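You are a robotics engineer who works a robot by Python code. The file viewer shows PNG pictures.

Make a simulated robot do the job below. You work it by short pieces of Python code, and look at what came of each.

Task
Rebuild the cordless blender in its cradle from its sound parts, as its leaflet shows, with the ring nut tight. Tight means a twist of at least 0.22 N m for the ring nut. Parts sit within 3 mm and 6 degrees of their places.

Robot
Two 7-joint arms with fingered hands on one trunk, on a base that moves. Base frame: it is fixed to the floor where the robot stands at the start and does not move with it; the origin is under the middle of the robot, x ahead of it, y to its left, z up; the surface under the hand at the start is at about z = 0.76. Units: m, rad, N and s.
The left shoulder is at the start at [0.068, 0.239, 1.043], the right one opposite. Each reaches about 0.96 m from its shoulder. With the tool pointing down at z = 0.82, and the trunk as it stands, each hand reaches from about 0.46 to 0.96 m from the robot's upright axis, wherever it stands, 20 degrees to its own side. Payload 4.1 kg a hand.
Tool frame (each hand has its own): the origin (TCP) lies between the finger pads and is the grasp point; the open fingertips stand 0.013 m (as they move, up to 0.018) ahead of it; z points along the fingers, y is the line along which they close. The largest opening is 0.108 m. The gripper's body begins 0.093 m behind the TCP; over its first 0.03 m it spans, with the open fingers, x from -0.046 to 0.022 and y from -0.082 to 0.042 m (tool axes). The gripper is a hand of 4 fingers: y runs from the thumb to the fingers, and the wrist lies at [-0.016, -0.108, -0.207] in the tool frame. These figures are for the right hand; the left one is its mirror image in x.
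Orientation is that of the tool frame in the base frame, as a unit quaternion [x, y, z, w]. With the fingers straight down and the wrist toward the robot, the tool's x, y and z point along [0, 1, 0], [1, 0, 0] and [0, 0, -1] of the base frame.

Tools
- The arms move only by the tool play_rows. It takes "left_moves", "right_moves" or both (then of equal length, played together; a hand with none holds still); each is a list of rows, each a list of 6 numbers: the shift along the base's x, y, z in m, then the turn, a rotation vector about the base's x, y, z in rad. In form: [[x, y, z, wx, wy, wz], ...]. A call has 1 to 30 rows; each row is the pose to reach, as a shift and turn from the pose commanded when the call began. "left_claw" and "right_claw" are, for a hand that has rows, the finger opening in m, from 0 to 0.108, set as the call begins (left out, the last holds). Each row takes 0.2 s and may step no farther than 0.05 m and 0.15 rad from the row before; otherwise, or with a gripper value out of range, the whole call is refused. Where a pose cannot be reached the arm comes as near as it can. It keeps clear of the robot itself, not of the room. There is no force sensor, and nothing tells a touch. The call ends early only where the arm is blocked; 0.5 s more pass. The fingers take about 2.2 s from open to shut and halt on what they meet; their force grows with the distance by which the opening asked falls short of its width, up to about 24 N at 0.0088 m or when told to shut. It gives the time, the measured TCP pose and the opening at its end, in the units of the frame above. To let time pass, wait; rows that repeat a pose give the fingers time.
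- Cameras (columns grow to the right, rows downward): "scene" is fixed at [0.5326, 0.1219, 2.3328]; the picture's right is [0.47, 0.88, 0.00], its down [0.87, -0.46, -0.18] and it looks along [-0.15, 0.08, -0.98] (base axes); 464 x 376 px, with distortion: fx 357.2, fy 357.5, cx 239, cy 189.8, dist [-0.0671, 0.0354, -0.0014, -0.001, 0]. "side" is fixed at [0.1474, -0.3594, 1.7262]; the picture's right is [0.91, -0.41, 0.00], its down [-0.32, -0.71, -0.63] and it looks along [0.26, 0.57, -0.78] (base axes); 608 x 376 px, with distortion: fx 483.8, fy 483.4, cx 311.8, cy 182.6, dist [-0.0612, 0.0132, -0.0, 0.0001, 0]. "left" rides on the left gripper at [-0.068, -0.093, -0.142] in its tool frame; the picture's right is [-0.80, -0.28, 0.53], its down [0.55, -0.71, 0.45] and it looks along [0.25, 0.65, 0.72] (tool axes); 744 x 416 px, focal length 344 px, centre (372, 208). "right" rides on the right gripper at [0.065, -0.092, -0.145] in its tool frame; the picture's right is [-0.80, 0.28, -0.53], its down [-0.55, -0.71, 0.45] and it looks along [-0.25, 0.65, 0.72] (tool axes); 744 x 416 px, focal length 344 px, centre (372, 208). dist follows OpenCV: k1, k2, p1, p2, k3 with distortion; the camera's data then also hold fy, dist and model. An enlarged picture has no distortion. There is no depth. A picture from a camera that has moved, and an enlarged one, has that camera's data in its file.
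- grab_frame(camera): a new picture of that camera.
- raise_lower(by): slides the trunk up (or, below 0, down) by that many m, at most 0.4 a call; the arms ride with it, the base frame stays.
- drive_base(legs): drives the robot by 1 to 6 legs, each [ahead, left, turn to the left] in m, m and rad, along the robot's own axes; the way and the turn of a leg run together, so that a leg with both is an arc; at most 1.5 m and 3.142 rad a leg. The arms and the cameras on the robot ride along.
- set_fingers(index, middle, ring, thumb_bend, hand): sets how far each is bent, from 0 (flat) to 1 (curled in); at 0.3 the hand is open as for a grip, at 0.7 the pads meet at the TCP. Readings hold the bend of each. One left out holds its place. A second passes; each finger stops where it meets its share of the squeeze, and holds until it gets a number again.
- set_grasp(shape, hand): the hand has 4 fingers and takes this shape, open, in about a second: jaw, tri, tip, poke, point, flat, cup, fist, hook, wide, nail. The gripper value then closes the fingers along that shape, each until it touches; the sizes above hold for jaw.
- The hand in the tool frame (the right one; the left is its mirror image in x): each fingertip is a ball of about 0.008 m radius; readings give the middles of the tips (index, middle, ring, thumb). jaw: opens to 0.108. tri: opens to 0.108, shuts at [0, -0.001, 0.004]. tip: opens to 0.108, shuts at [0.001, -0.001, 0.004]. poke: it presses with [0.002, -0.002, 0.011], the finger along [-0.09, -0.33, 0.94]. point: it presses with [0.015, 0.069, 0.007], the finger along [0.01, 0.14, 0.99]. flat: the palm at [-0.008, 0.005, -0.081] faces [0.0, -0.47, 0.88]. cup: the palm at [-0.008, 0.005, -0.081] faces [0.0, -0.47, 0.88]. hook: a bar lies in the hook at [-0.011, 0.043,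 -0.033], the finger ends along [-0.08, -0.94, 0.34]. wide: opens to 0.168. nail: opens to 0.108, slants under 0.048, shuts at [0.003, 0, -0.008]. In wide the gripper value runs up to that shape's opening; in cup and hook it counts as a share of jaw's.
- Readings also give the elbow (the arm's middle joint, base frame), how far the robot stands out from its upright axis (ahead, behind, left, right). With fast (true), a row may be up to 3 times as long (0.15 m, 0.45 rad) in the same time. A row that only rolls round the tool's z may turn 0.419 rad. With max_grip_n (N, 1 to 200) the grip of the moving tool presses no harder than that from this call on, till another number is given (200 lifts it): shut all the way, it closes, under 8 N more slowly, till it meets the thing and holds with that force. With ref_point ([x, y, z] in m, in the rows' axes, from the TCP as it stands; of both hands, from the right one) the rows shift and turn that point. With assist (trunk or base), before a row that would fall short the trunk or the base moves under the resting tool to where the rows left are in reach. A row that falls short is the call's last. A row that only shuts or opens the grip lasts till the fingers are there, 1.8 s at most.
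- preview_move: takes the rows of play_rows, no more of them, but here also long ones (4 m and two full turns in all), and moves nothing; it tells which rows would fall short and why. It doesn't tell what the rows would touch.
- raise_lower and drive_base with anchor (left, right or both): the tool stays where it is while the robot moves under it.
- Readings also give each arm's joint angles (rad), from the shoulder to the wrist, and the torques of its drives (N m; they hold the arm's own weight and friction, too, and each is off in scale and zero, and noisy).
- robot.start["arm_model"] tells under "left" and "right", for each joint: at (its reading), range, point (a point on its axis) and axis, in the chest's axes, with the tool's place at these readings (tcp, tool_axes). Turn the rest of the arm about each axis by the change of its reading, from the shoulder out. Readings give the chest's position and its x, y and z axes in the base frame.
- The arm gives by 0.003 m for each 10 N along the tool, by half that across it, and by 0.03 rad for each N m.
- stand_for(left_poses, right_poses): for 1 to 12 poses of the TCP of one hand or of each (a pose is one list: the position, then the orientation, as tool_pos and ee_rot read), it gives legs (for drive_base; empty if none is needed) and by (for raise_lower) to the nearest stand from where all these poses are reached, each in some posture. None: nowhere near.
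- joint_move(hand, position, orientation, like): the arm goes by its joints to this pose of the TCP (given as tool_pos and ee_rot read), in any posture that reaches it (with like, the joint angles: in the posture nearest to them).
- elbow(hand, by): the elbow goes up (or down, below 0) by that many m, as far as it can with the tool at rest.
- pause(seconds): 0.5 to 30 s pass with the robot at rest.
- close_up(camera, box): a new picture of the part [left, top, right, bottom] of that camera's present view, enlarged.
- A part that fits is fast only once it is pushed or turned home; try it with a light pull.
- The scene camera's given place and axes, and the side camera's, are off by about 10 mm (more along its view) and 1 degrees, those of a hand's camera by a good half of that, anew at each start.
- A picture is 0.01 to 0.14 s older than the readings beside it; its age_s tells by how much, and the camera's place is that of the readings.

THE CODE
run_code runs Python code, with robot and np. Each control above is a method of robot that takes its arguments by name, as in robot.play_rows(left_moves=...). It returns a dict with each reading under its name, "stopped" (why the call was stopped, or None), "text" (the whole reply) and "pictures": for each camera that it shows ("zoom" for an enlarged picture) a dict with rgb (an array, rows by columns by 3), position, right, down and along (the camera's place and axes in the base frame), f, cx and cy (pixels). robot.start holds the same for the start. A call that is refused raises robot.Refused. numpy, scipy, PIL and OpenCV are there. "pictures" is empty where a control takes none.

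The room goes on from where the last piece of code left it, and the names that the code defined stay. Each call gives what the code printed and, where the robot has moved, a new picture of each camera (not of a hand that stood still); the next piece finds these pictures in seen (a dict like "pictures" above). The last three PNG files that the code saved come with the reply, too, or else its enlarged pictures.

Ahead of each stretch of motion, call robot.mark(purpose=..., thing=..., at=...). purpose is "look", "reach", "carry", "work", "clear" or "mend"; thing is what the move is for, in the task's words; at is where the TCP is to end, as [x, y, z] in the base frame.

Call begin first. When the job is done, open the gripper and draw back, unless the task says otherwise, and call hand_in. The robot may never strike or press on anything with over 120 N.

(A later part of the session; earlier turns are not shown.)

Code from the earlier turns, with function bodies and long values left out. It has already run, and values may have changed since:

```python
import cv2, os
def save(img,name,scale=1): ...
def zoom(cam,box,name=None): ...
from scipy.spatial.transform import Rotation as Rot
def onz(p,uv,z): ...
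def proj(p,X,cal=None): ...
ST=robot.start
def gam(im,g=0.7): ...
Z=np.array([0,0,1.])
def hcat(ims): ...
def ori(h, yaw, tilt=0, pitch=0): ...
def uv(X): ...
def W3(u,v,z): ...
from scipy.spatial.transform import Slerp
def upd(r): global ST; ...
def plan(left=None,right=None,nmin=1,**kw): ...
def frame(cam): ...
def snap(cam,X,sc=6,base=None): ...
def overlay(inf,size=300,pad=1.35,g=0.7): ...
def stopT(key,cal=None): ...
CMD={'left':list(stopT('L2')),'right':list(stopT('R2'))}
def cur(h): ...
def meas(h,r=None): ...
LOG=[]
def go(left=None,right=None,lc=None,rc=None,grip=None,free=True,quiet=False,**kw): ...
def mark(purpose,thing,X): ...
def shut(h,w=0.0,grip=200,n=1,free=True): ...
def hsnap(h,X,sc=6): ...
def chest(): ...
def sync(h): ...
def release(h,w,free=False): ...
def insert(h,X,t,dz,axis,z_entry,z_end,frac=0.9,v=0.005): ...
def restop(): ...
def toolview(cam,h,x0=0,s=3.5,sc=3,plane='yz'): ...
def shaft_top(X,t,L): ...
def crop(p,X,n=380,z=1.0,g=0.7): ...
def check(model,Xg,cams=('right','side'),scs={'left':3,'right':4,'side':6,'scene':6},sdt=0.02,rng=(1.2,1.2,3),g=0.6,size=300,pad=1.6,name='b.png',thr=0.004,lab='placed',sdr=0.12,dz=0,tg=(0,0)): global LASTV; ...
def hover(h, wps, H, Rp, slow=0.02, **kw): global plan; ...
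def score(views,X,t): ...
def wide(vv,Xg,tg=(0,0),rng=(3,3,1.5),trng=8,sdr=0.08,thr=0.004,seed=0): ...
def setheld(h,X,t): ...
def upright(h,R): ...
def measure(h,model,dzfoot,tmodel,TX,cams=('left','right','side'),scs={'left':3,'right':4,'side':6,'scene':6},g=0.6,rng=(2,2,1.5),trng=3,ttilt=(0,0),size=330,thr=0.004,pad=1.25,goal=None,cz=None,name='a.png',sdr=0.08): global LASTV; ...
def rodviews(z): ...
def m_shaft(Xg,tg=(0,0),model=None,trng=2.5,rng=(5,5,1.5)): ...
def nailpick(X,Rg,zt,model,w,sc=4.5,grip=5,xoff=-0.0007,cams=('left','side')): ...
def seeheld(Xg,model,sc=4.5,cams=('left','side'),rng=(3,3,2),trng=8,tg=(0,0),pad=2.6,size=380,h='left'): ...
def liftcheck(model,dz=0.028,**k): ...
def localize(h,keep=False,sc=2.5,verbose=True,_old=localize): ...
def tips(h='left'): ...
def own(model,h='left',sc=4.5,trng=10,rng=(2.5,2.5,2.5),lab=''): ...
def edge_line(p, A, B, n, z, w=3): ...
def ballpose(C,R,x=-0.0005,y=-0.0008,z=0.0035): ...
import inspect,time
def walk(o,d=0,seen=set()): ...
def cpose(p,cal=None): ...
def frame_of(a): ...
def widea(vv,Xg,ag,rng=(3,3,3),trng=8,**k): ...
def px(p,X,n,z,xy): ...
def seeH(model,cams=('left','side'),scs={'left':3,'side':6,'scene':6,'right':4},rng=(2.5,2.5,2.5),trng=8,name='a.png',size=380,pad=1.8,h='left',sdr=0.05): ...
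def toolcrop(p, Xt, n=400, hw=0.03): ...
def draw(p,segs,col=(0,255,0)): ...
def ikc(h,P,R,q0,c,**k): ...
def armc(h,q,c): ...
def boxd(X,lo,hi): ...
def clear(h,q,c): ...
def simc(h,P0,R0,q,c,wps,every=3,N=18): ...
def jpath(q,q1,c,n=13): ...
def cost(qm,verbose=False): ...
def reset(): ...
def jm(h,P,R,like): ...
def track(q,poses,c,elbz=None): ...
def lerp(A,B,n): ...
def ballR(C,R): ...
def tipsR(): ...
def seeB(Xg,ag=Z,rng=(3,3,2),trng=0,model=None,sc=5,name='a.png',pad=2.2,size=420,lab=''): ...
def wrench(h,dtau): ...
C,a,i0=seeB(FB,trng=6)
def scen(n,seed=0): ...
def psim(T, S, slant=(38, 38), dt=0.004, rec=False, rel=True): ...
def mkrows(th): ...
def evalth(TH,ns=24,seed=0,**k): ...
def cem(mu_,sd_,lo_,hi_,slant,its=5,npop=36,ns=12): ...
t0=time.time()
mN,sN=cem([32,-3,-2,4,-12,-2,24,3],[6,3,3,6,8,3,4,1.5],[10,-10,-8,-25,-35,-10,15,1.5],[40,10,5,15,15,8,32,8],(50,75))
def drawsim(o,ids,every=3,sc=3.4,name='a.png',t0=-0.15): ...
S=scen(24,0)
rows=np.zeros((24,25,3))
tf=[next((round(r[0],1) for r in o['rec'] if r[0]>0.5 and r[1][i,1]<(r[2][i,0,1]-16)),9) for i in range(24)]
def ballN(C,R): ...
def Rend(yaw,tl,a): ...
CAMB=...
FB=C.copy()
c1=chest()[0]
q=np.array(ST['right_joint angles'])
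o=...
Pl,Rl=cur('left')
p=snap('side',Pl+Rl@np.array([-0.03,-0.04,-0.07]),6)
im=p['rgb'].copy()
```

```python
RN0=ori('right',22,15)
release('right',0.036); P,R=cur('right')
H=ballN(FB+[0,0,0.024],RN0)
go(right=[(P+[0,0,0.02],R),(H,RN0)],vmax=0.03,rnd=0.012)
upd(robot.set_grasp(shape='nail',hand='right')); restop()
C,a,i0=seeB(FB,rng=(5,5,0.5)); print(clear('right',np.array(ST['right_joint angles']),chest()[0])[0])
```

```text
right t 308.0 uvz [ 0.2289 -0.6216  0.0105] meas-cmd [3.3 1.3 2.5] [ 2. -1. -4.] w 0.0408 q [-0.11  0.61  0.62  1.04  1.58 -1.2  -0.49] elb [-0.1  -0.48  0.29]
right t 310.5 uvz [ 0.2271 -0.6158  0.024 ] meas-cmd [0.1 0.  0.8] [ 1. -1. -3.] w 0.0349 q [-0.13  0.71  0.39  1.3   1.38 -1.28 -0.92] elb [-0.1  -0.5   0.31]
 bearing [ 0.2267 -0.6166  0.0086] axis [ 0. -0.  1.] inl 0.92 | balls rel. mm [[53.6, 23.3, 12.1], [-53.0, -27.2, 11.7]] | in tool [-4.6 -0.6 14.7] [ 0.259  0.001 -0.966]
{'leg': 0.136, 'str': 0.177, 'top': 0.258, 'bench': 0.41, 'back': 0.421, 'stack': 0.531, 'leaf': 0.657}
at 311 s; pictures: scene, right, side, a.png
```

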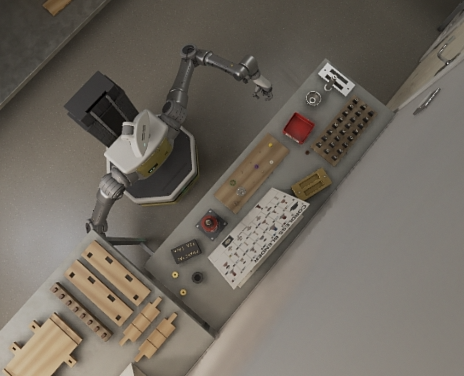

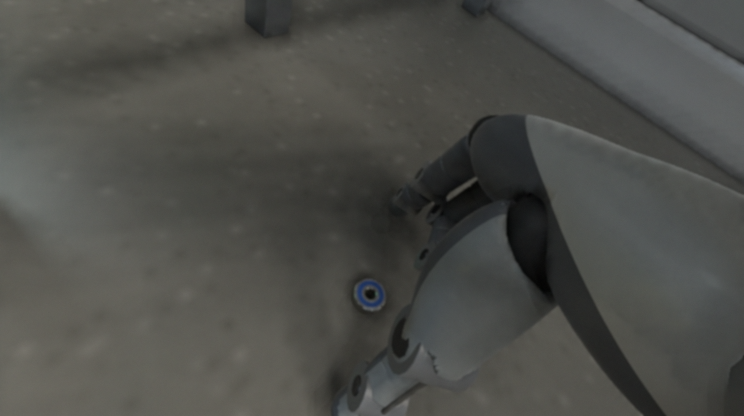

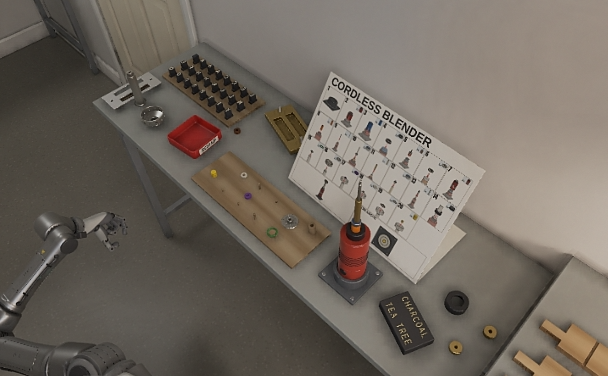

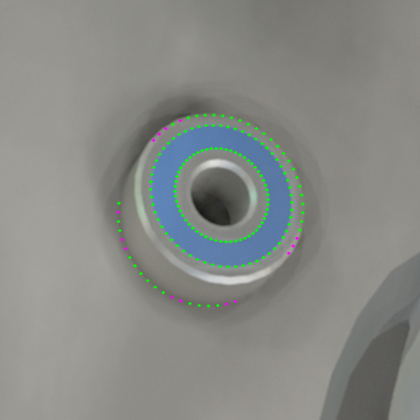

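```python
FB=np.r_[C[:2],0.008]
def gorows(h,poses,fast=False,**k):
    P0,R0=cur(h); rows=[np.r_[P-P0,Rot.from_matrix(R@R0.T).as_rotvec()].round(5).tolist() for P,R in poses]
    global plan
    old=plan; plan=lambda left=None,right=None,**kk:dict({h+'_moves':rows},**({'fast':True} if fast else {}))
    try: return go(**{h:[poses[-1]]},**k)
    finally: plan=old
G=ballN(np.r_[FB[:2],0.0078],RN0); P,R=cur('right')
ss=[0.03,0.08,0.15,0.24,0.35,0.48,0.62,0.76,0.87,0.95,1.0]
gorows('right',[(np.r_[P[:2]+(G-P)[:2]*min(1,3*s),P[2]+(G[2]-P[2])*s],RN0) for s in ss],rc=0.027,free=False)
print(np.array(LOG[-3][4]),np.array(LOG[-1][4])); tipsR(); C,a,i0=seeB(FB,rng=(3,3,0.3))
P,R=stopT(('right',ST['t'])); print('balls z',(P+np.array(ST['right_fingertips'])@R.T)[[0,3],2])
```

```text
right t 314.1 uvz [ 0.2271 -0.6153 -0.0009] meas-cmd [0.7 0.6 1. ] [-1. -2. -3.] w 0.0277 q [-0.1   0.7   0.37  1.21  1.38 -1.26 -0.99] elb [-0.09 -0.5   0.31]
[ 5.09 14.48  5.7   7.3   0.1   0.05 -0.19] [ 5.02 13.75  4.86  6.98  0.15  0.4  -0.18]
   tips [0.0015, 0.0197, -0.0084] [-0.0003, -0.0218, -0.0095] dist 0.0415 w 0.0277 bend [0.7, 0.93, 0.95, 0.3]
 bearing [ 0.2271 -0.6164  0.0083] axis [-0.  0.  1.] inl 0.91 | balls rel. mm [[19.2, 8.4, 0.3], [-18.6, -8.9, 0.9]] | in tool [ 0.8 -1.3 -8.3] [ 0.257  0.001 -0.966]
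balls z [0.0086 0.0091]
at 314 s; pictures: scene, right, side, a.png
```

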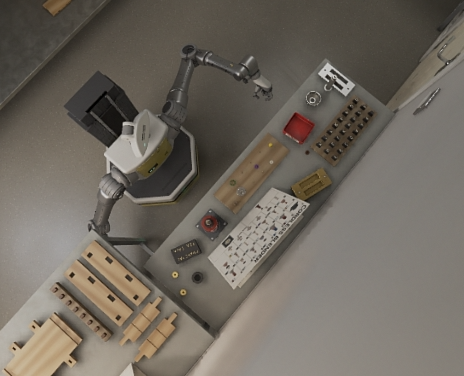

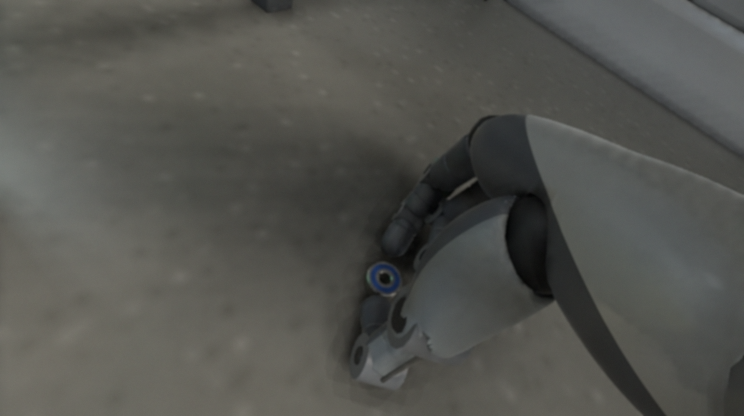

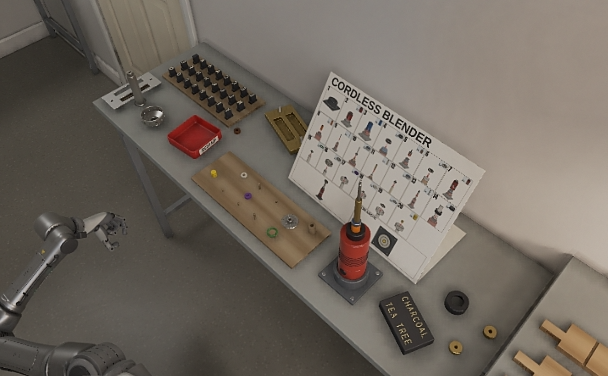

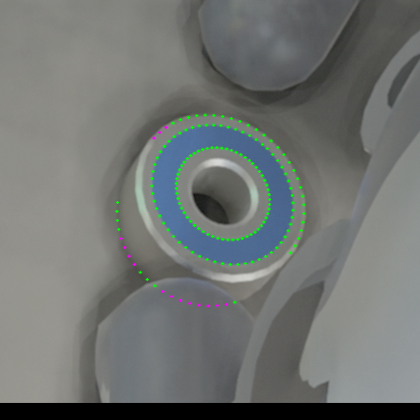

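```python
P,R=cur('right')
gorows('right',[(P+[0,0,dz],R) for dz in(0,-0.0003,-0.001,-0.002,-0.0025,-0.0025)],rc=0.0,grip=3,free=False)
print(np.array(LOG[-1][4])); tipsR(); C,a,i0=seeB(FB,rng=(3,3,0.3),trng=5)
P,R=stopT(('right',ST['t'])); print('balls z',(P+np.array(ST['right_fingertips'])@R.T)[[0,3],2])
def rollposes(B0,y1=48,sh=(-0.03,-0.04),tl=-65):
    R1_=Rend(y1,tl,-8); S=Slerp([0,1],Rot.from_matrix([RN0,R1_])); out=[]
    for s,z in zip((0.14,0.42,0.71,0.96,1.0,1.0),(0.022,0.029,0.029,0.022,0.015,0.013)):
        R_=S(s).as_matrix(); out.append((ballN(np.r_[(B0+W3(*sh,0)*s)[:2],z],R_),R_))
    return out
RP=rollposes(C); P0,R0=cur('right'); rows=[np.r_[P-P0,Rot.from_matrix(R@R0.T).as_rotvec()].round(5).tolist() for P,R in RP]
print(robot.preview_move(right_moves=rows)['text'].split('\n')[0]); o=track(np.array(ST['right_joint angles']),RP,chest()[0])
for x,(P,R) in zip(o,RP): print('e%.3f m%.2f cl%.3f'%x[:3],x[3].round(2),'cam %.3f'%(P+CAMB@R.T)[:,2].min(),uv(x[4][2]).round(2),uv(x[4][3]).round(2))
```

```text
right t 315.6 uvz [ 0.2271 -0.6153 -0.0034] meas-cmd [3.3 2.2 2.6] [ 2. -5. -3.] w 0.0165 q [-0.09  0.69  0.37  1.21  1.38 -1.26 -0.99] elb [-0.09 -0.5   0.31]
[ 2.37 13.52  3.84  3.85 -0.71  0.14 -0.35]
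   tips [0.0025, 0.0158, -0.0075] [0.0012, -0.0161, -0.0086] dist 0.0319 w 0.0165 bend [0.71, 0.96, 0.98, 0.3]
 bearing [ 0.2313 -0.6149  0.0077] axis [ 0.029 -0.043  0.999] inl 0.36 | balls rel. mm [[13.5, 8.1, -0.5], [-15.5, -5.2, 0.0]] | in tool [ 0.3  0.3 -8.7] [ 0.208  0.015 -0.978]
balls z [0.0072 0.0077]
every row is in reach
e0.000 m0.84 cl0.128 [-0.18  0.66  0.38  1.39  1.29 -1.16 -1.04] cam 0.146 [ 0.17 -0.65  0.25] [ 0.14 -0.7   0.22]
e0.000 m0.83 cl0.117 [-0.32  0.58  0.39  1.6   1.17 -0.94 -1.31] cam 0.120 [ 0.12 -0.61  0.25] [ 0.1  -0.66  0.22]
e0.000 m0.74 cl0.113 [-0.42  0.5   0.39  1.66  1.21 -0.68 -1.76] cam 0.076 [ 0.08 -0.58  0.23] [ 0.05 -0.63  0.19]
e0.001 m0.51 cl0.136 [-0.41  0.39  0.52  1.58  1.51 -0.64 -2.49] cam 0.025 [ 0.04 -0.59  0.2 ] [ 0.01 -0.62  0.14]
e0.000 m0.34 cl0.143 [-0.39  0.37  0.56  1.53  1.59 -0.67 -2.66] cam 0.011 [ 0.03 -0.6   0.18] [ 0.01 -0.62  0.13]
e0.000 m0.33 cl0.143 [-0.39  0.37  0.57  1.52  1.6  -0.67 -2.67] cam 0.009 [ 0.03 -0.6   0.18] [ 0.01 -0.62  0.13]
at 316 s; pictures: scene, right, side, a.png
```

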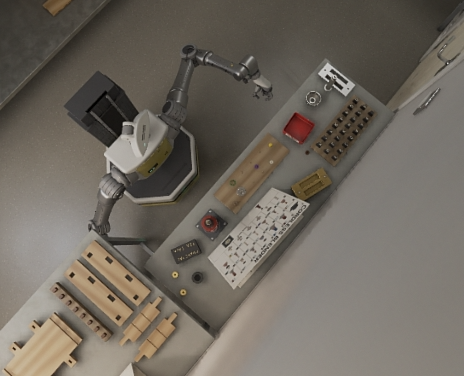

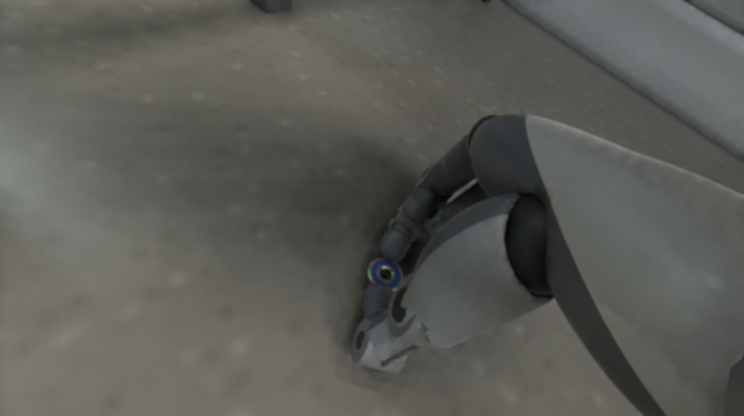

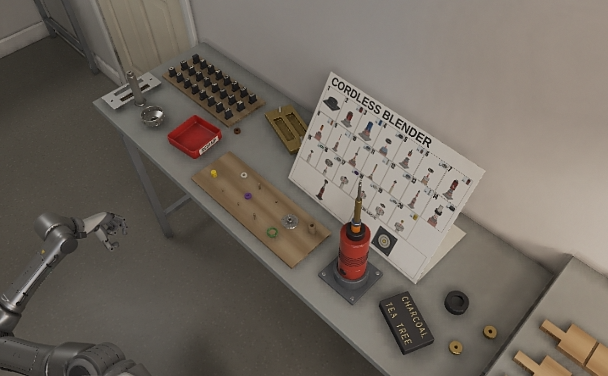

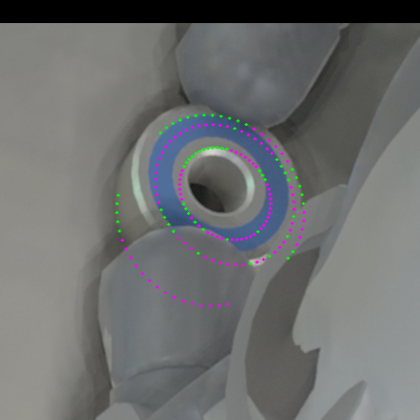

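```python
C,a,i0=seeB(C+W3(0.001,0.001,0),rng=(3,3,0.5),trng=4,name=None)
RP=rollposes(C,y1=44); P,R=RP[-1]; RP[-1]=(P-[0,0,0.001],R); RP.append((P-[0,0,0.0018],R))
P0,R0=cur('right'); rows=[np.r_[P-P0,Rot.from_matrix(R@R0.T).as_rotvec()].round(5).tolist() for P,R in RP]
mark('mend','second bearing',RP[-1][0])
r1=robot.play_rows(right_moves=rows,fast=True)
r2=robot.play_rows(right_moves=[[0,0,0,0,0,0]],right_claw=0.032)
print(r1['t'],r1['stopped'],r1['right_width'],r1['right_fingertips'],uv(np.array(r1['right_tool_pos'])),r1['right_joint angles'])
upd(r2); CMD['right']=list(RP[-1]); Pm,Rm,_,_=meas('right'); print(r2['t'],'meas-cmd',uv(Pm-RP[-1][0])*1e3); reset(); tipsR()
P,R=cur('right'); Bc=P+R@np.array([0.001,0,-0.005])
ims=[]
if 'right' in r1['pictures']:
    p=r1['pictures']['right']; ims.append(cv2.resize(gam(p['rgb'][200:350,310:460],0.5),(420,420),interpolation=cv2.INTER_CUBIC))
p=hsnap('right',Bc,4); ims.append(crop(p,Bc,420,1.0,0.5)); save(hcat(ims),'a.png')
```

```text
bearing [ 0.2319 -0.6136  0.0075] axis [-0.004 -0.005  1.   ] inl 0.79 | balls rel. mm [[12.8, 6.8, -0.3], [-16.2, -6.5, 0.3]] | in tool [ 1.1  1.4 -8.3] [ 0.254 -0.    -0.967]
317.6 None 0.0 [[0.0027, 0.0065, -0.0067], [-0.0083, -0.0037, -0.0559], [-0.0274, -0.0066, -0.0653], [0.0031, -0.0058, -0.0088]] [ 0.2095 -0.6594  0.0102] [-0.464, 0.487, 0.368, 1.553, 1.707, -0.408, -2.604]
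318.7 meas-cmd [0.843  0.8715 0.678 ]
   tips [0.001, 0.0232, -0.0065] [0.0005, -0.0241, -0.0094] dist 0.0473 w 0.0314 bend [0.66, 0.93, 0.95, 0.29]
at 319 s; pictures: scene, right, side, a.png
```

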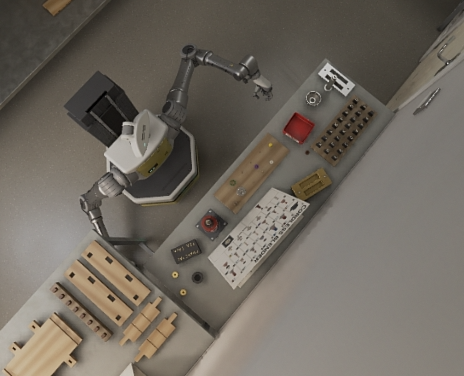

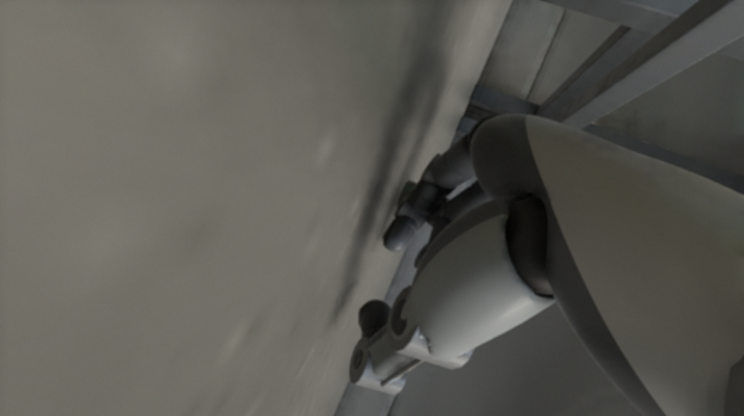

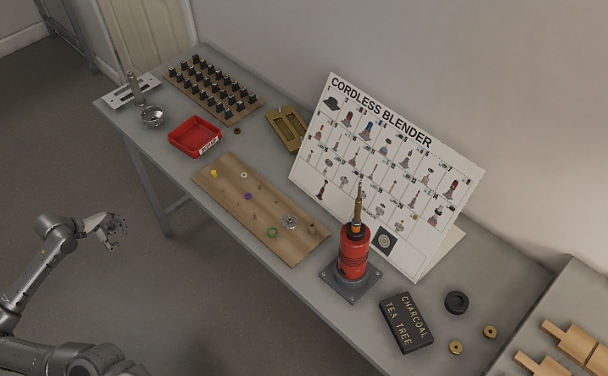

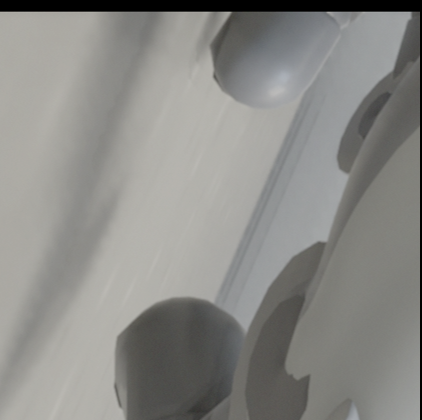

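```python
f=frame('right'); f['stop']=('right',ST['t']); print('old place at px',proj(f,C-[0,0,0.004]))
a=zoom('right',[330,60,578,260]); b=zoom('scene',[60,150,230,290])
save(gam(a['rgb'],0.45),'a.png',1.2); save(gam(b['rgb'],0.5),'b.png',1.8)
```

```text
old place at px [[404.7825 201.6165]]
at 319 s; pictures: a.png, b.png
```

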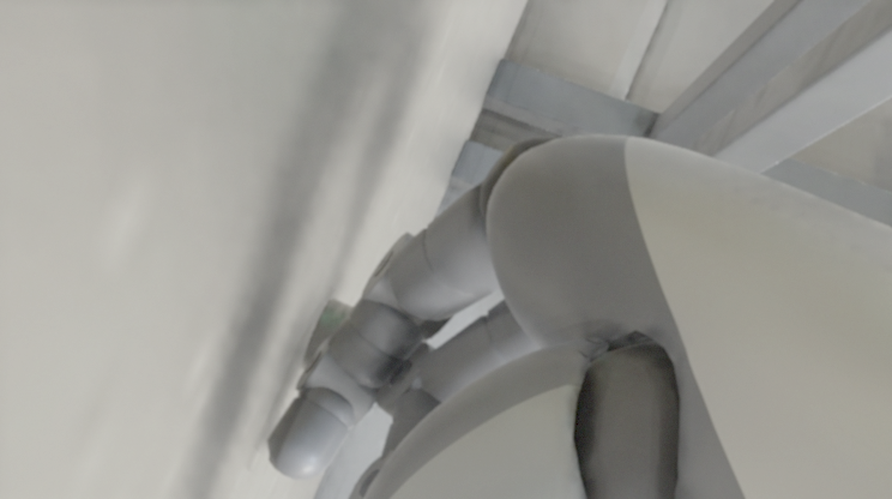

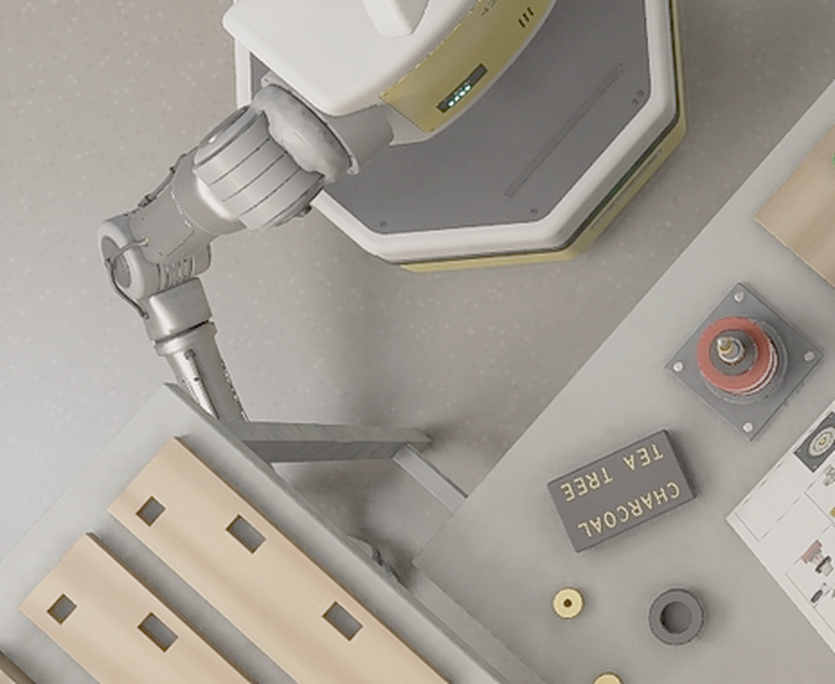

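```python
P,R=stopT(('right',ST['t'])); ims=[]; f=np.array(ST['right_fingertips'])
for i in(0,3):
    c=P+R@f[i]; p=hsnap('right',c,6); o,_=cpose(p); d=np.linalg.norm(c-o); im=p['rgb'].copy(); u=proj(p,c)[0]; e1=np.cross(c-o,R[:,0]); e1/=np.linalg.norm(e1); e2=np.cross(e1,(c-o)/d)
    q=dict(p); im=crop(p,c,480,1.6,0.5); T=lambda X:((proj(p,X)[0]-u)*1.6+240)
    for a_ in np.linspace(0,2*np.pi,60): x=T(c+0.0075*(np.cos(a_)*e1+np.sin(a_)*e2)); cv2.circle(im,(int(x[0]),int(x[1])),1,(0,255,0),-1)
    for k,col in enumerate(((255,0,0),(0,200,0),(0,0,255))): x=T(c+R[:,k]*0.01); cv2.arrowedLine(im,(240,240),(int(x[0]),int(x[1])),col,1,cv2.LINE_AA)
    ims.append(im)
save(hcat(ims),'a.png')
Pl,Rl=cur('left'); fl=np.array(ST['left_fingertips']); p=snap('side',Pl+Rl@np.array([0,0,-0.015]),6); c=Pl+Rl@np.array([0,0,-0.012]); u=proj(p,c)[0]; im=crop(p,c,600,4,0.55); T=lambda X:((proj(p,X)[0]-u)*4+300); o,_=cpose(p)
for i in(0,3):
    c=Pl+Rl@fl[i]; x=T(c); cv2.circle(im,(int(x[0]),int(x[1])),int(4*p['f']*0.0075/np.linalg.norm(c-o)),(0,255,0),1,cv2.LINE_AA)
    for k,col in enumerate(((255,0,0),(0,200,0),(0,0,255))): y=T(c+Rl[:,k]*0.01); cv2.arrowedLine(im,(int(x[0]),int(x[1])),(int(y[0]),int(y[1])),col,1,cv2.LINE_AA)
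save(im,'b.png')
```

```text
at 319 s; pictures: a.png, b.png
```

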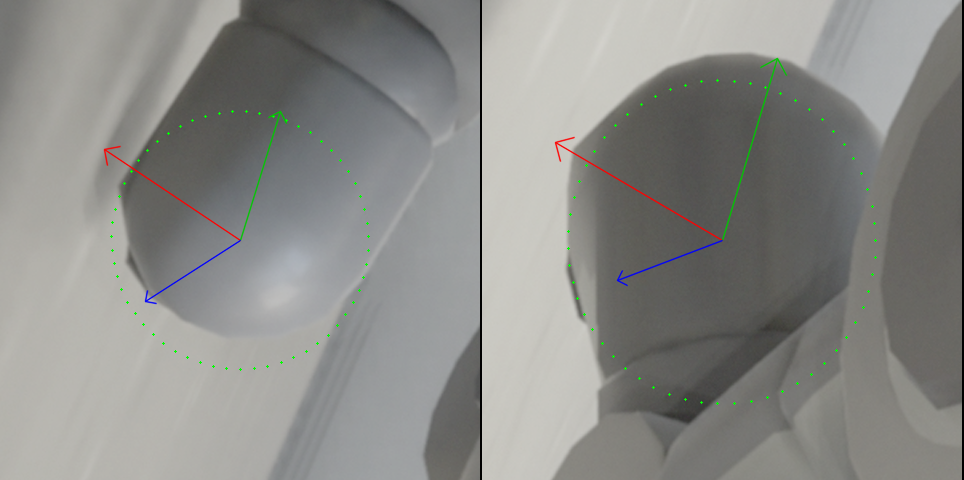

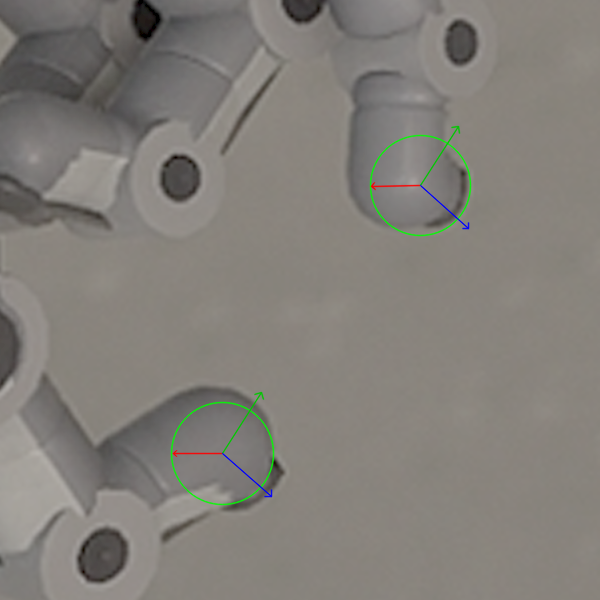

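```python
src=inspect.getsource(psim)
src=src.replace("NA=[np.stack([-s[i]*(S['a']*np.sin(sl[i])-S['d']*np.cos(sl[i])),-(S['a']*np.cos(sl[i])+S['d']*np.sin(sl[i]))],1) for i in(0,1)]","NA=[np.stack([S['Ii'],-S['Di']],1),np.stack([-S['It'],-S['Dt']],1)]")
src=src.replace("h=np.stack([np.maximum(-NA[i][:,1]+0.7,9.3) for i in(0,1)],1)","h=np.stack([S['Di']+0.7,np.maximum(S['Dt']+0.7,S['ht'])],1)").replace('def psim','def psim2')
exec(src)
def scen2(n,seed=0):
    S=scen(n,seed); r=np.random.RandomState(seed+99); U_=lambda a,b:r.uniform(a,b,n)
    S.update(Ii=U_(1.5,4.5),Di=U_(7.8,9.5),It=U_(3.5,6.8),Dt=U_(6.5,9.3),ht=U_(9.3,11.2),v0=np.exp(U_(np.log(4),np.log(20))),mun=U_(0.2,1.0),z0=U_(-0.0,0.5),b0=U_(-1,1)); return S
n=600; S=scen2(n); rows=np.zeros((n,20,3)); rows[:,:,1]=np.minimum(8*(np.arange(20)+1),28); o=psim2((rows,np.zeros(n),np.full(n,5.)),S,rec=True,rel=False,dt=0.005)
T_=np.array([r[0] for r in o['rec']]); Q=np.array([r[1] for r in o['rec']]); Cc=np.array([r[2] for r in o['rec']])
lost=(Q[:,:,1]<Cc[:,:,0,1]-16)&(T_[:,None]>0.3); tf=np.where(lost.any(0),T_[lost.argmax(0)],9); lifted=Q[:,:,1].max(0); tilt=np.degrees(Q[:,:,2].max(0))
print('never lifted',(lifted<6).mean(),'lifted then lost',((lifted>=6)&(tf<9)).mean(),'held',(tf==9).mean())
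keep=((lifted>=6)&(tf<9))|((tf==9)&(tilt>12))|((lifted<6)&(tilt>8)); print(keep.sum(),{k:(round(float(v[keep].mean()),1),round(float(v.mean()),1)) for k,v in S.items() if k in('Ii','Di','It','Dt','ht','v0','mun','rho','kb')})
SK={k:v[keep] for k,v in S.items()}; SALL=S
print(np.percentile(tf[keep],[10,25,50,75,90]),np.percentile(tilt[keep],[10,50,90]))
```

```text
never lifted 0.02 lifted then lost 0.23 held 0.75
147 {'v0': (9.9, 10.0), 'mun': (0.7, 0.6), 'rho': (0.5, 0.5), 'kb': (3.8, 3.7), 'Ii': (2.3, 3.0), 'Di': (8.6, 8.7), 'It': (4.9, 5.1), 'Dt': (7.4, 7.9), 'ht': (10.3, 10.3)}
[0.375  0.5    1.     1.8125 3.3   ] [ 0.3266  5.2816 13.8066]
at 319 s; pictures: none, as the robot has not moved
```

```python
def mkrows2(th):
    n=len(th); K1,K2=5,5; rows=np.zeros((n,K1+K2,3))
    for k in range(K1+K2):
        if k<K1: s=(k+1)/K1; b=th[:,0]*s; x=th[:,1]*s; z=th[:,2]*s; hd=15-1.5*s
        else: s=(k+1-K1)/K2; b=th[:,0]+th[:,3]*s; x=th[:,1]+th[:,4]*s; z=th[:,2]+th[:,5]*s; hd=13.5
        rows[:,k]=np.stack([x,z+hd*np.sin(np.radians(np.minimum(b,44))),np.minimum(b,44)],1)
    return rows,th[:,6],th[:,7]
def evalth2(TH,SS,ns=16,seed=0,**k):
    j=np.random.RandomState(seed).choice(len(SS['v0']),ns,replace=False); S={a:np.tile(b[j],len(TH)) for a,b in SS.items()}; S['dz']=S['dz']*0.6
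    o=psim2(mkrows2(np.repeat(TH,ns,0)),S,**k); ph=np.degrees(o['end'][:,2]).reshape(len(TH),ns); hd=np.degrees(o['held'][:,2]).reshape(len(TH),ns); return (np.abs(ph-90)<15).mean(1),hd,ph,o
r=np.random.RandomState(2); mu_=np.array([34,-2,-1,0,-10,-1,20,5.]); sd_=np.array([6,4,2,10,12,3,5,3.]); t0=time.time()
for it in range(7):
    TH=np.clip(mu_+sd_*r.randn(48,8),[10,-15,-5,-35,-40,-8,14,2],[44,15,5,20,15,10,30,14]); TH[0]=mu_; ok,hd,ph,_=evalth2(TH,SK,12,seed=it,dt=0.007)
    sc_=ok+0.5*(1-np.minimum(np.abs(hd-88),90)/90).mean(1); j=np.argsort(-sc_)[:8]; mu_=TH[j].mean(0); sd_=0.6*TH[j].std(0)+0.36*sd_; print(it,round(ok[0],2),ok[j[:3]].round(2),mu_.round(1))
ok,hd,ph,o=evalth2(mu_[None],SK,40,rec=True); print(ok,hd.round(0),time.time()-t0); drawsim(o,[0,1,2,3,4],every=3)
```

```text
0 0.0 [0.42 0.33 0.08] [ 34.2  -1.8  -1.5   7.1 -20.4  -1.6  20.1   3.9]
1 0.25 [0.42 0.42 0.42] [ 34.5  -2.   -2.3   8.5 -25.6  -2.9  20.8   2.6]
2 0.25 [0.42 0.42 0.33] [ 35.8  -3.1  -3.   10.3 -26.3  -1.   21.    3. ]
3 0.5 [0.58 0.58 0.5 ] [ 33.3  -3.4  -3.2  12.5 -26.6  -1.8  21.7   2.9]
4 0.42 [0.58 0.58 0.5 ] [ 32.4  -3.   -3.1  14.6 -26.2  -2.3  20.4   2.5]
5 0.58 [0.58 0.58 0.58] [ 33.7  -4.5  -3.   14.3 -25.5  -3.5  20.5   2.2]
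6 0.17 [0.58 0.58 0.42] [ 34.6  -4.8  -1.4  13.6 -26.1  -3.1  20.3   2.5]
[0.35] [[117.  56.  91. 117.   0.  49.  58.  -0.  52.  99.  57. 102.  94.  93.   0.  53.  -0.  54.  -0.  69. 105.  29.  57.  64. 103. 112.  48.  -0.  86.  -0.  91.
  110.  48.  -0.  70. 103.  51.  50.  53. 113.]] 45.62187695503235
at 319 s; pictures: a.png
```

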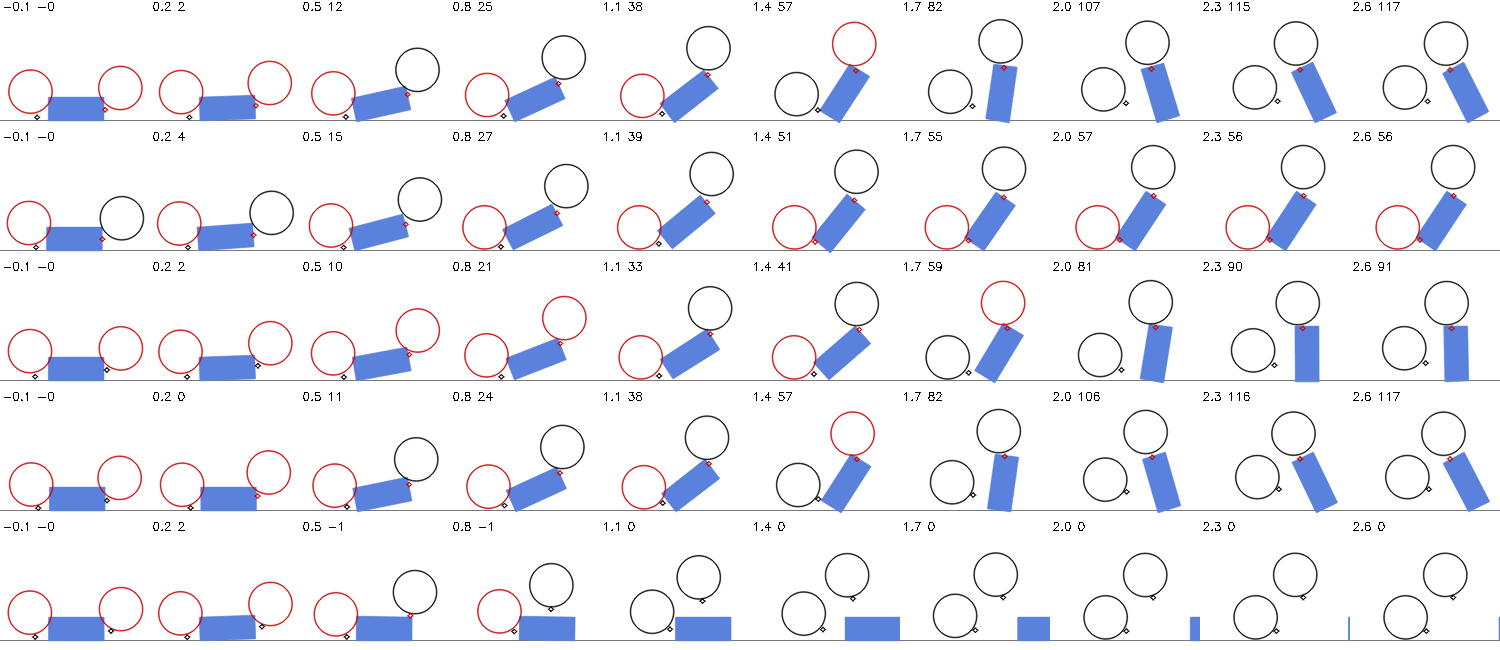

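```python
RK0=ori('right',12,0); P,R=cur('right'); FB=W3(0.229,-0.615,0.008)
H=ballN(FB+[0,0,0.024],RK0); S_=Slerp([0,1],Rot.from_matrix([R,RK0]))
wps=[(P+[0,0,0.025],S_(0.12).as_matrix()),(H+[0,0,0.02],S_(0.85).as_matrix()),(H,RK0)]
o=track(np.array(ST['right_joint angles']),lerp(cur('right'),(H,RK0),6)+[(ballN(FB+[0,0,0.009],ori('right',12,0,-p_)),ori('right',12,0,-p_)) for p_ in(0,15,30,44)],chest()[0]); print([(round(x[0],3),round(x[1],2),x[2]) for x in o],uv(o[-1][4][1]))
go(right=wps,rc=0.027,vmax=0.04,wmax=0.14,v1=0.005); print(clear('right',np.array(ST['right_joint angles']),chest()[0])[0])
f=frame('right'); f['stop']=('right',ST['t']); im=f['rgb'].astype(float); bl=im[...,2]-0.5*(im[...,0]+im[...,1]); ys,xs=np.where(bl>max(18,bl.max()*0.55)); print(len(xs),bl.max())
Xg=onz(f,(xs.mean(),ys.mean()),0.008); print(uv(Xg)); C,a,i0=seeB(Xg,rng=(4,4,0.3))
```

```text
[(np.float64(0.001), np.float64(0.73), 0.103), (np.float64(0.001), np.float64(0.75), 0.086), (np.float64(0.0), np.float64(0.74), 0.077), (np.float64(0.0), np.float64(0.76), 0.077), (np.float64(0.0), np.float64(0.79), 0.077), (np.float64(0.0), np.float64(0.79), 0.081), (np.float64(0.0), np.float64(0.82), 0.08), (np.float64(0.0), np.float64(0.67), 0.055), (np.float64(0.0), np.float64(0.52), 0.034), (np.float64(0.0), np.float64(0.39), 0.017)] [-0.0006 -0.4503  0.2787]
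right t 321.8 uvz [ 0.2312 -0.6165  0.0224] meas-cmd [ 1.3 -0.5 -1. ] [ 2.  4. -2.] w 0.0267 q [-0.22  0.52  0.46  1.59  0.98 -1.12 -0.74] elb [-0.14 -0.44  0.27]
{'leg': 0.097, 'str': 0.128, 'top': 0.261, 'bench': 0.412, 'back': 0.381, 'stack': 0.533, 'leaf': 0.66}
237 60.0
[ 0.2398 -0.6108  0.008 ]
 bearing [ 0.2401 -0.611   0.0075] axis [ 0. -0.  1.] inl 0.95 | balls rel. mm [[11.6, 0.8, 22.3], [-30.0, -10.0, 23.7]] | in tool [ 3.5  9.9 14.8] [ 0.004 -0.002 -1.   ]
at 322 s; pictures: scene, right, side, a.png
```

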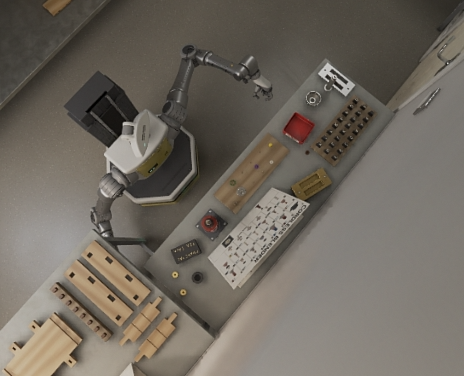

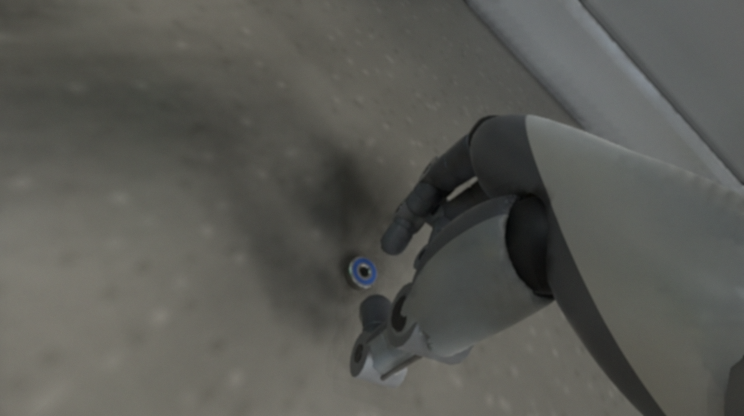

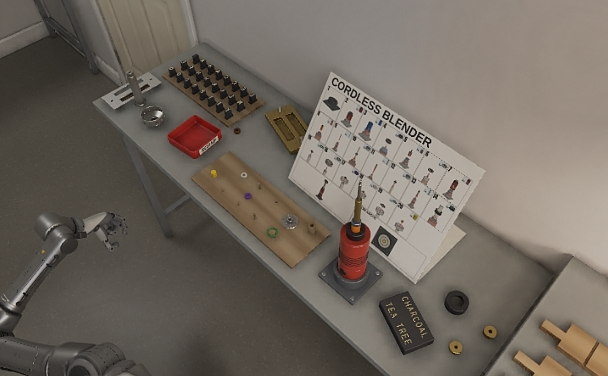

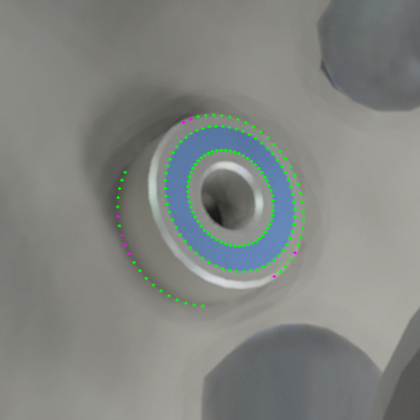

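```python
FB=np.r_[C[:2],0.008]
upd(robot.elbow(hand='right',by=0.2)); reset(); print(ST['t'],ST['right_joint angles'],uv(ST['right_elbow']),uv(cur('right')[0]))
for yaw in(12,0,25):
    o=track(np.array(ST['right_joint angles']),[(ballN(FB+[0,0,0.004],ori('right',yaw,0,-p_)),ori('right',yaw,0,-p_)) for p_ in(0,15,30,44)],chest()[0]); print(yaw,[(round(float(x[0]),3),round(float(x[1]),2),x[2]) for x in o],o[-1][3].round(1),uv(o[-1][4][1]))
C,a,i0=seeB(FB,rng=(4,4,0.3))
```

```text
323.6 [-0.255, 1.279, -0.545, 1.613, 1.244, -0.185, -0.11] [-0.1151 -0.6056  0.4691] [ 0.2313 -0.6169  0.0225]
12 [(0.0, 0.95, 0.121), (0.0, 0.97, 0.114), (0.0, 1.04, 0.108), (0.0, 0.91, 0.099)] [ 0.3  1.1 -0.8  1.3  1.2 -1.1 -0. ] [ 0.0211 -0.5746  0.422 ]
0 [(0.001, 0.83, 0.1), (0.0, 0.95, 0.101), (0.0, 1.03, 0.103), (0.0, 0.78, 0.097)] [ 0.2  1.  -0.6  1.3  1.1 -1.2  0.1] [ 0.0046 -0.5606  0.3902]
25 [(0.002, 0.95, 0.142), (0.001, 1.01, 0.121), (0.0, 1.05, 0.104), (0.0, 0.83, 0.087)] [ 0.2  1.1 -0.7  1.4  1.1 -1.2 -0.2] [ 0.0074 -0.5673  0.4021]
 bearing [ 0.2409 -0.6106  0.0081] axis [-0. -0.  1.] inl 0.97 | balls rel. mm [[10.9, 0.0, 21.9], [-30.7, -10.7, 23.3]] | in tool [ 4.1 10.7 14.4] [ 0.002 -0.003 -1.   ]
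at 324 s; pictures: scene, side, a.png
```

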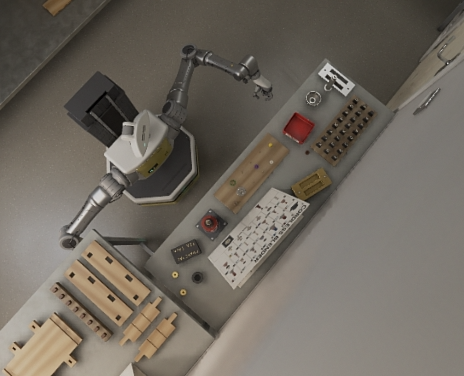

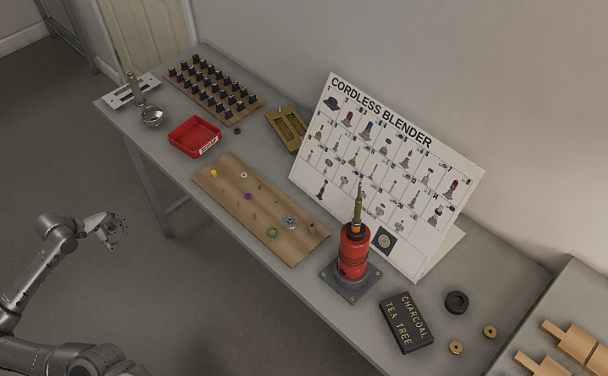

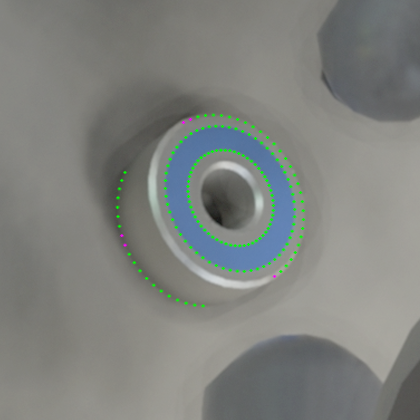

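```python
FB=np.r_[C[:2],0.008]
def ballN(C,R): return ballpose(C,R,x=0.0019,y=-0.0008,z=-0.0085)
G=ballN(np.r_[FB[:2],0.0075],RK0)
go(right=[(G+[0,0,0.013],RK0),(G,RK0)],vmax=0.007,v0=0.004,v1=0.002,rnd=0.005,acc=0.004,free=False)
print(np.array(LOG[-3][4]),np.array(LOG[-1][4])); tipsR(); C,a,i0=seeB(FB,rng=(3,3,0.3))
P,R=stopT(('right',ST['t'])); print('balls z',(P+np.array(ST['right_fingertips'])@R.T)[[0,3],2])
if abs((R.T@(C-P))[0]-0.0019)<0.0012:
    shut('right',0.0,grip=5,n=4,free=False); print(np.array(LOG[-1][4])); tipsR(); C,a,i1=seeB(C,rng=(4,4,0.3),trng=4,name=None)
    save(hcat([overlay(i0,400,2.4,0.55),overlay(i1,400,2.4,0.55)]),'a.png')
```

```text
right t 325.2 uvz [ 0.242  -0.6123 -0.001 ] meas-cmd [0.9 0.9 1.5] [ 1.  1. -0.] w 0.0268 q [-0.18  1.23 -0.6   1.54  1.27 -0.18 -0.16] elb [-0.1  -0.6   0.45]
[ 3.2  11.78  4.62  9.59 -0.16  0.52 -0.28] [ 3.42 15.12  5.12  0.1  -0.3   0.36 -0.23]
   tips [0.0019, 0.0207, -0.0079] [0.0, -0.0216, -0.0088] dist 0.0423 w 0.0268 bend [0.7, 0.93, 0.95, 0.3]
 bearing [ 0.2414 -0.6101  0.0079] axis [ 0. -0.  1.] inl 0.90 | balls rel. mm [[21.4, 4.8, 0.5], [-19.6, -5.8, 1.4]] | in tool [ 1.6 -1.2 -7.4] [ 0.001  0.    -1.   ]
balls z [0.0084 0.0093]
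right t 327.3 uvz [ 0.242  -0.6123 -0.001 ] meas-cmd [0.7 0.5 1.1] [-0.  1. -1.] w 0.0173 q [-0.18  1.23 -0.6   1.54  1.27 -0.18 -0.16] elb [-0.1  -0.6   0.45]
[ 3.02 14.82  5.72  0.93 -0.24  0.14 -0.15]
   tips [0.0022, 0.0161, -0.0083] [0.0012, -0.0133, -0.0104] dist 0.0294 w 0.0173 bend [0.71, 0.99, 1.0, 0.31]
 bearing [ 0.2444 -0.6089  0.0076] axis [0.    0.008 1.   ] inl 0.78 | balls rel. mm [[13.7, 2.5, 0.7], [-14.9, -4.5, 2.9]] | in tool [ 2.6  2.2 -7.6] [ 0.009  0.001 -1.   ]
at 327 s; pictures: scene, right, side, a.png
```

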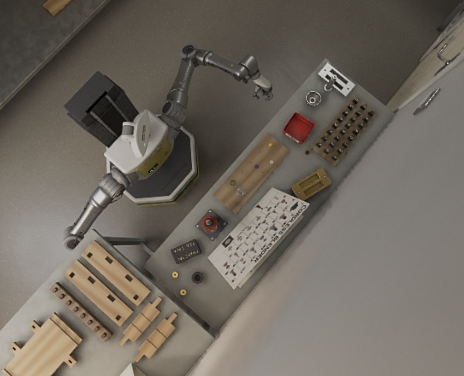

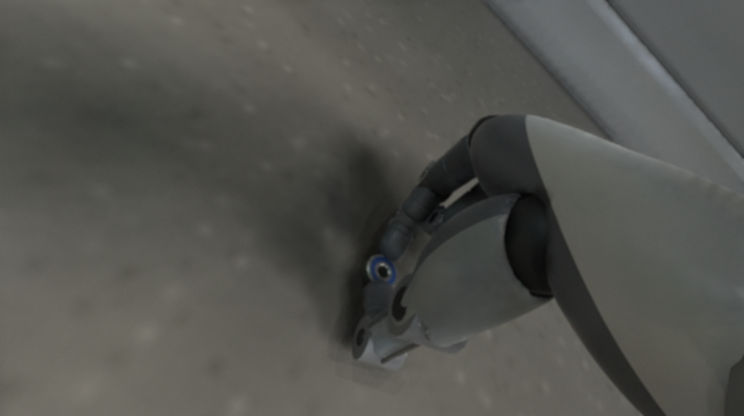

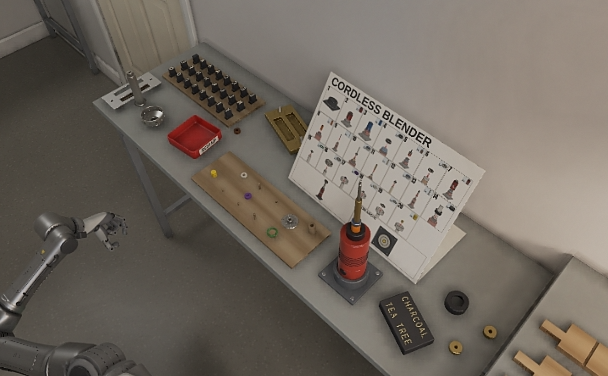

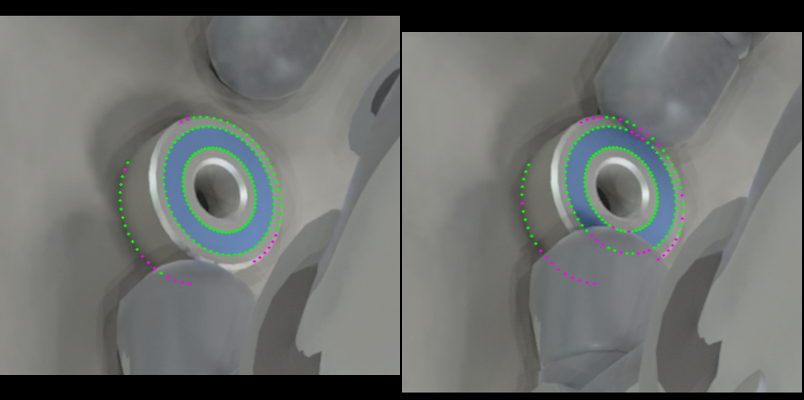

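```python
P0k,R0k=cur('right'); bi=np.array([0.002,0.016,-0.008]); BI=P0k+R0k@bi; YH=R0k[:,1]*[1,1,0]
def kpose(b,dz=0,dy=0): R=ori('right',12,0,-b); return (BI+[0,0,dz]+YH*dy-R@bi,R)
def kview(ids,size=400): save(hcat([overlay(i,size,2.4,0.55) for i in ids]),'a.png')
HB=[C.copy(),a.copy()]
def seeK(phi,rng=(4,4,4),trng=14,model=None):
    P,R=stopT(('right',ST['t'])); f=np.array(ST['right_fingertips']); B=P+f[[0,3]]@R.T; ph=np.radians(phi)
    ag=Z*np.cos(ph)+YH*np.sin(ph); e=-YH*np.cos(ph)+Z*np.sin(ph); Xg=B[0]+e*0.0145-ag*0.002
    m=model or [('c',0,7.9,'all'),('c',0,5.2,'all'),('c',-7.7,9.4,(-60,60))]
    C,a,i=seeB(Xg,ag,rng=rng,trng=trng,model=m,name=None); low=C-a*0.008; e=np.cross(np.cross(a,Z),a); e/=np.linalg.norm(e)+1e-9
    print('   tilt %.1f'%np.degrees(np.arccos(a[2])),'lowest z %.4f'%(low[2]-0.0095*np.sqrt(max(0,1-a[2]**2))),'balls z',B[:,2].round(4),'tq',np.array(ST['right_joint torques'])); return C,a,i
gorows('right',[kpose(b,dz) for b,dz in((2,-0.001),(6,-0.0015),(10.5,-0.0015),(15,-0.0015))],free=False); tipsR()
C,a,i1=seeK(12); kview([i1],460)
```

```text
right t 328.6 uvz [ 0.2405 -0.6126  0.0019] meas-cmd [-1.3  0.3  0.2] [-0. -5. -5.] w 0.0148 q [-0.08  1.23 -0.62  1.55  1.15 -0.52  0.  ] elb [-0.07 -0.6   0.44]
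   tips [0.0032, 0.0143, -0.0085] [0.0014, -0.0143, -0.0086] dist 0.0286 w 0.0148 bend [0.72, 1.0, 1.0, 0.3]
 bearing [ 0.2401 -0.6087  0.0073] axis [-0.048 -0.001  0.999] inl 0.78 | balls rel. mm [[14.2, 2.8, -0.7], [-12.5, -4.6, 6.7]] | in tool [ 3.3  0.2 -5.5] [ 0.005 -0.3   -0.954]
   tilt 2.7 lowest z -0.0011 balls z [0.0066 0.014 ] tq [ 4.3  15.15  5.54  0.86 -0.25 -0.29 -0.16]
at 329 s; pictures: scene, right, side, a.png
```

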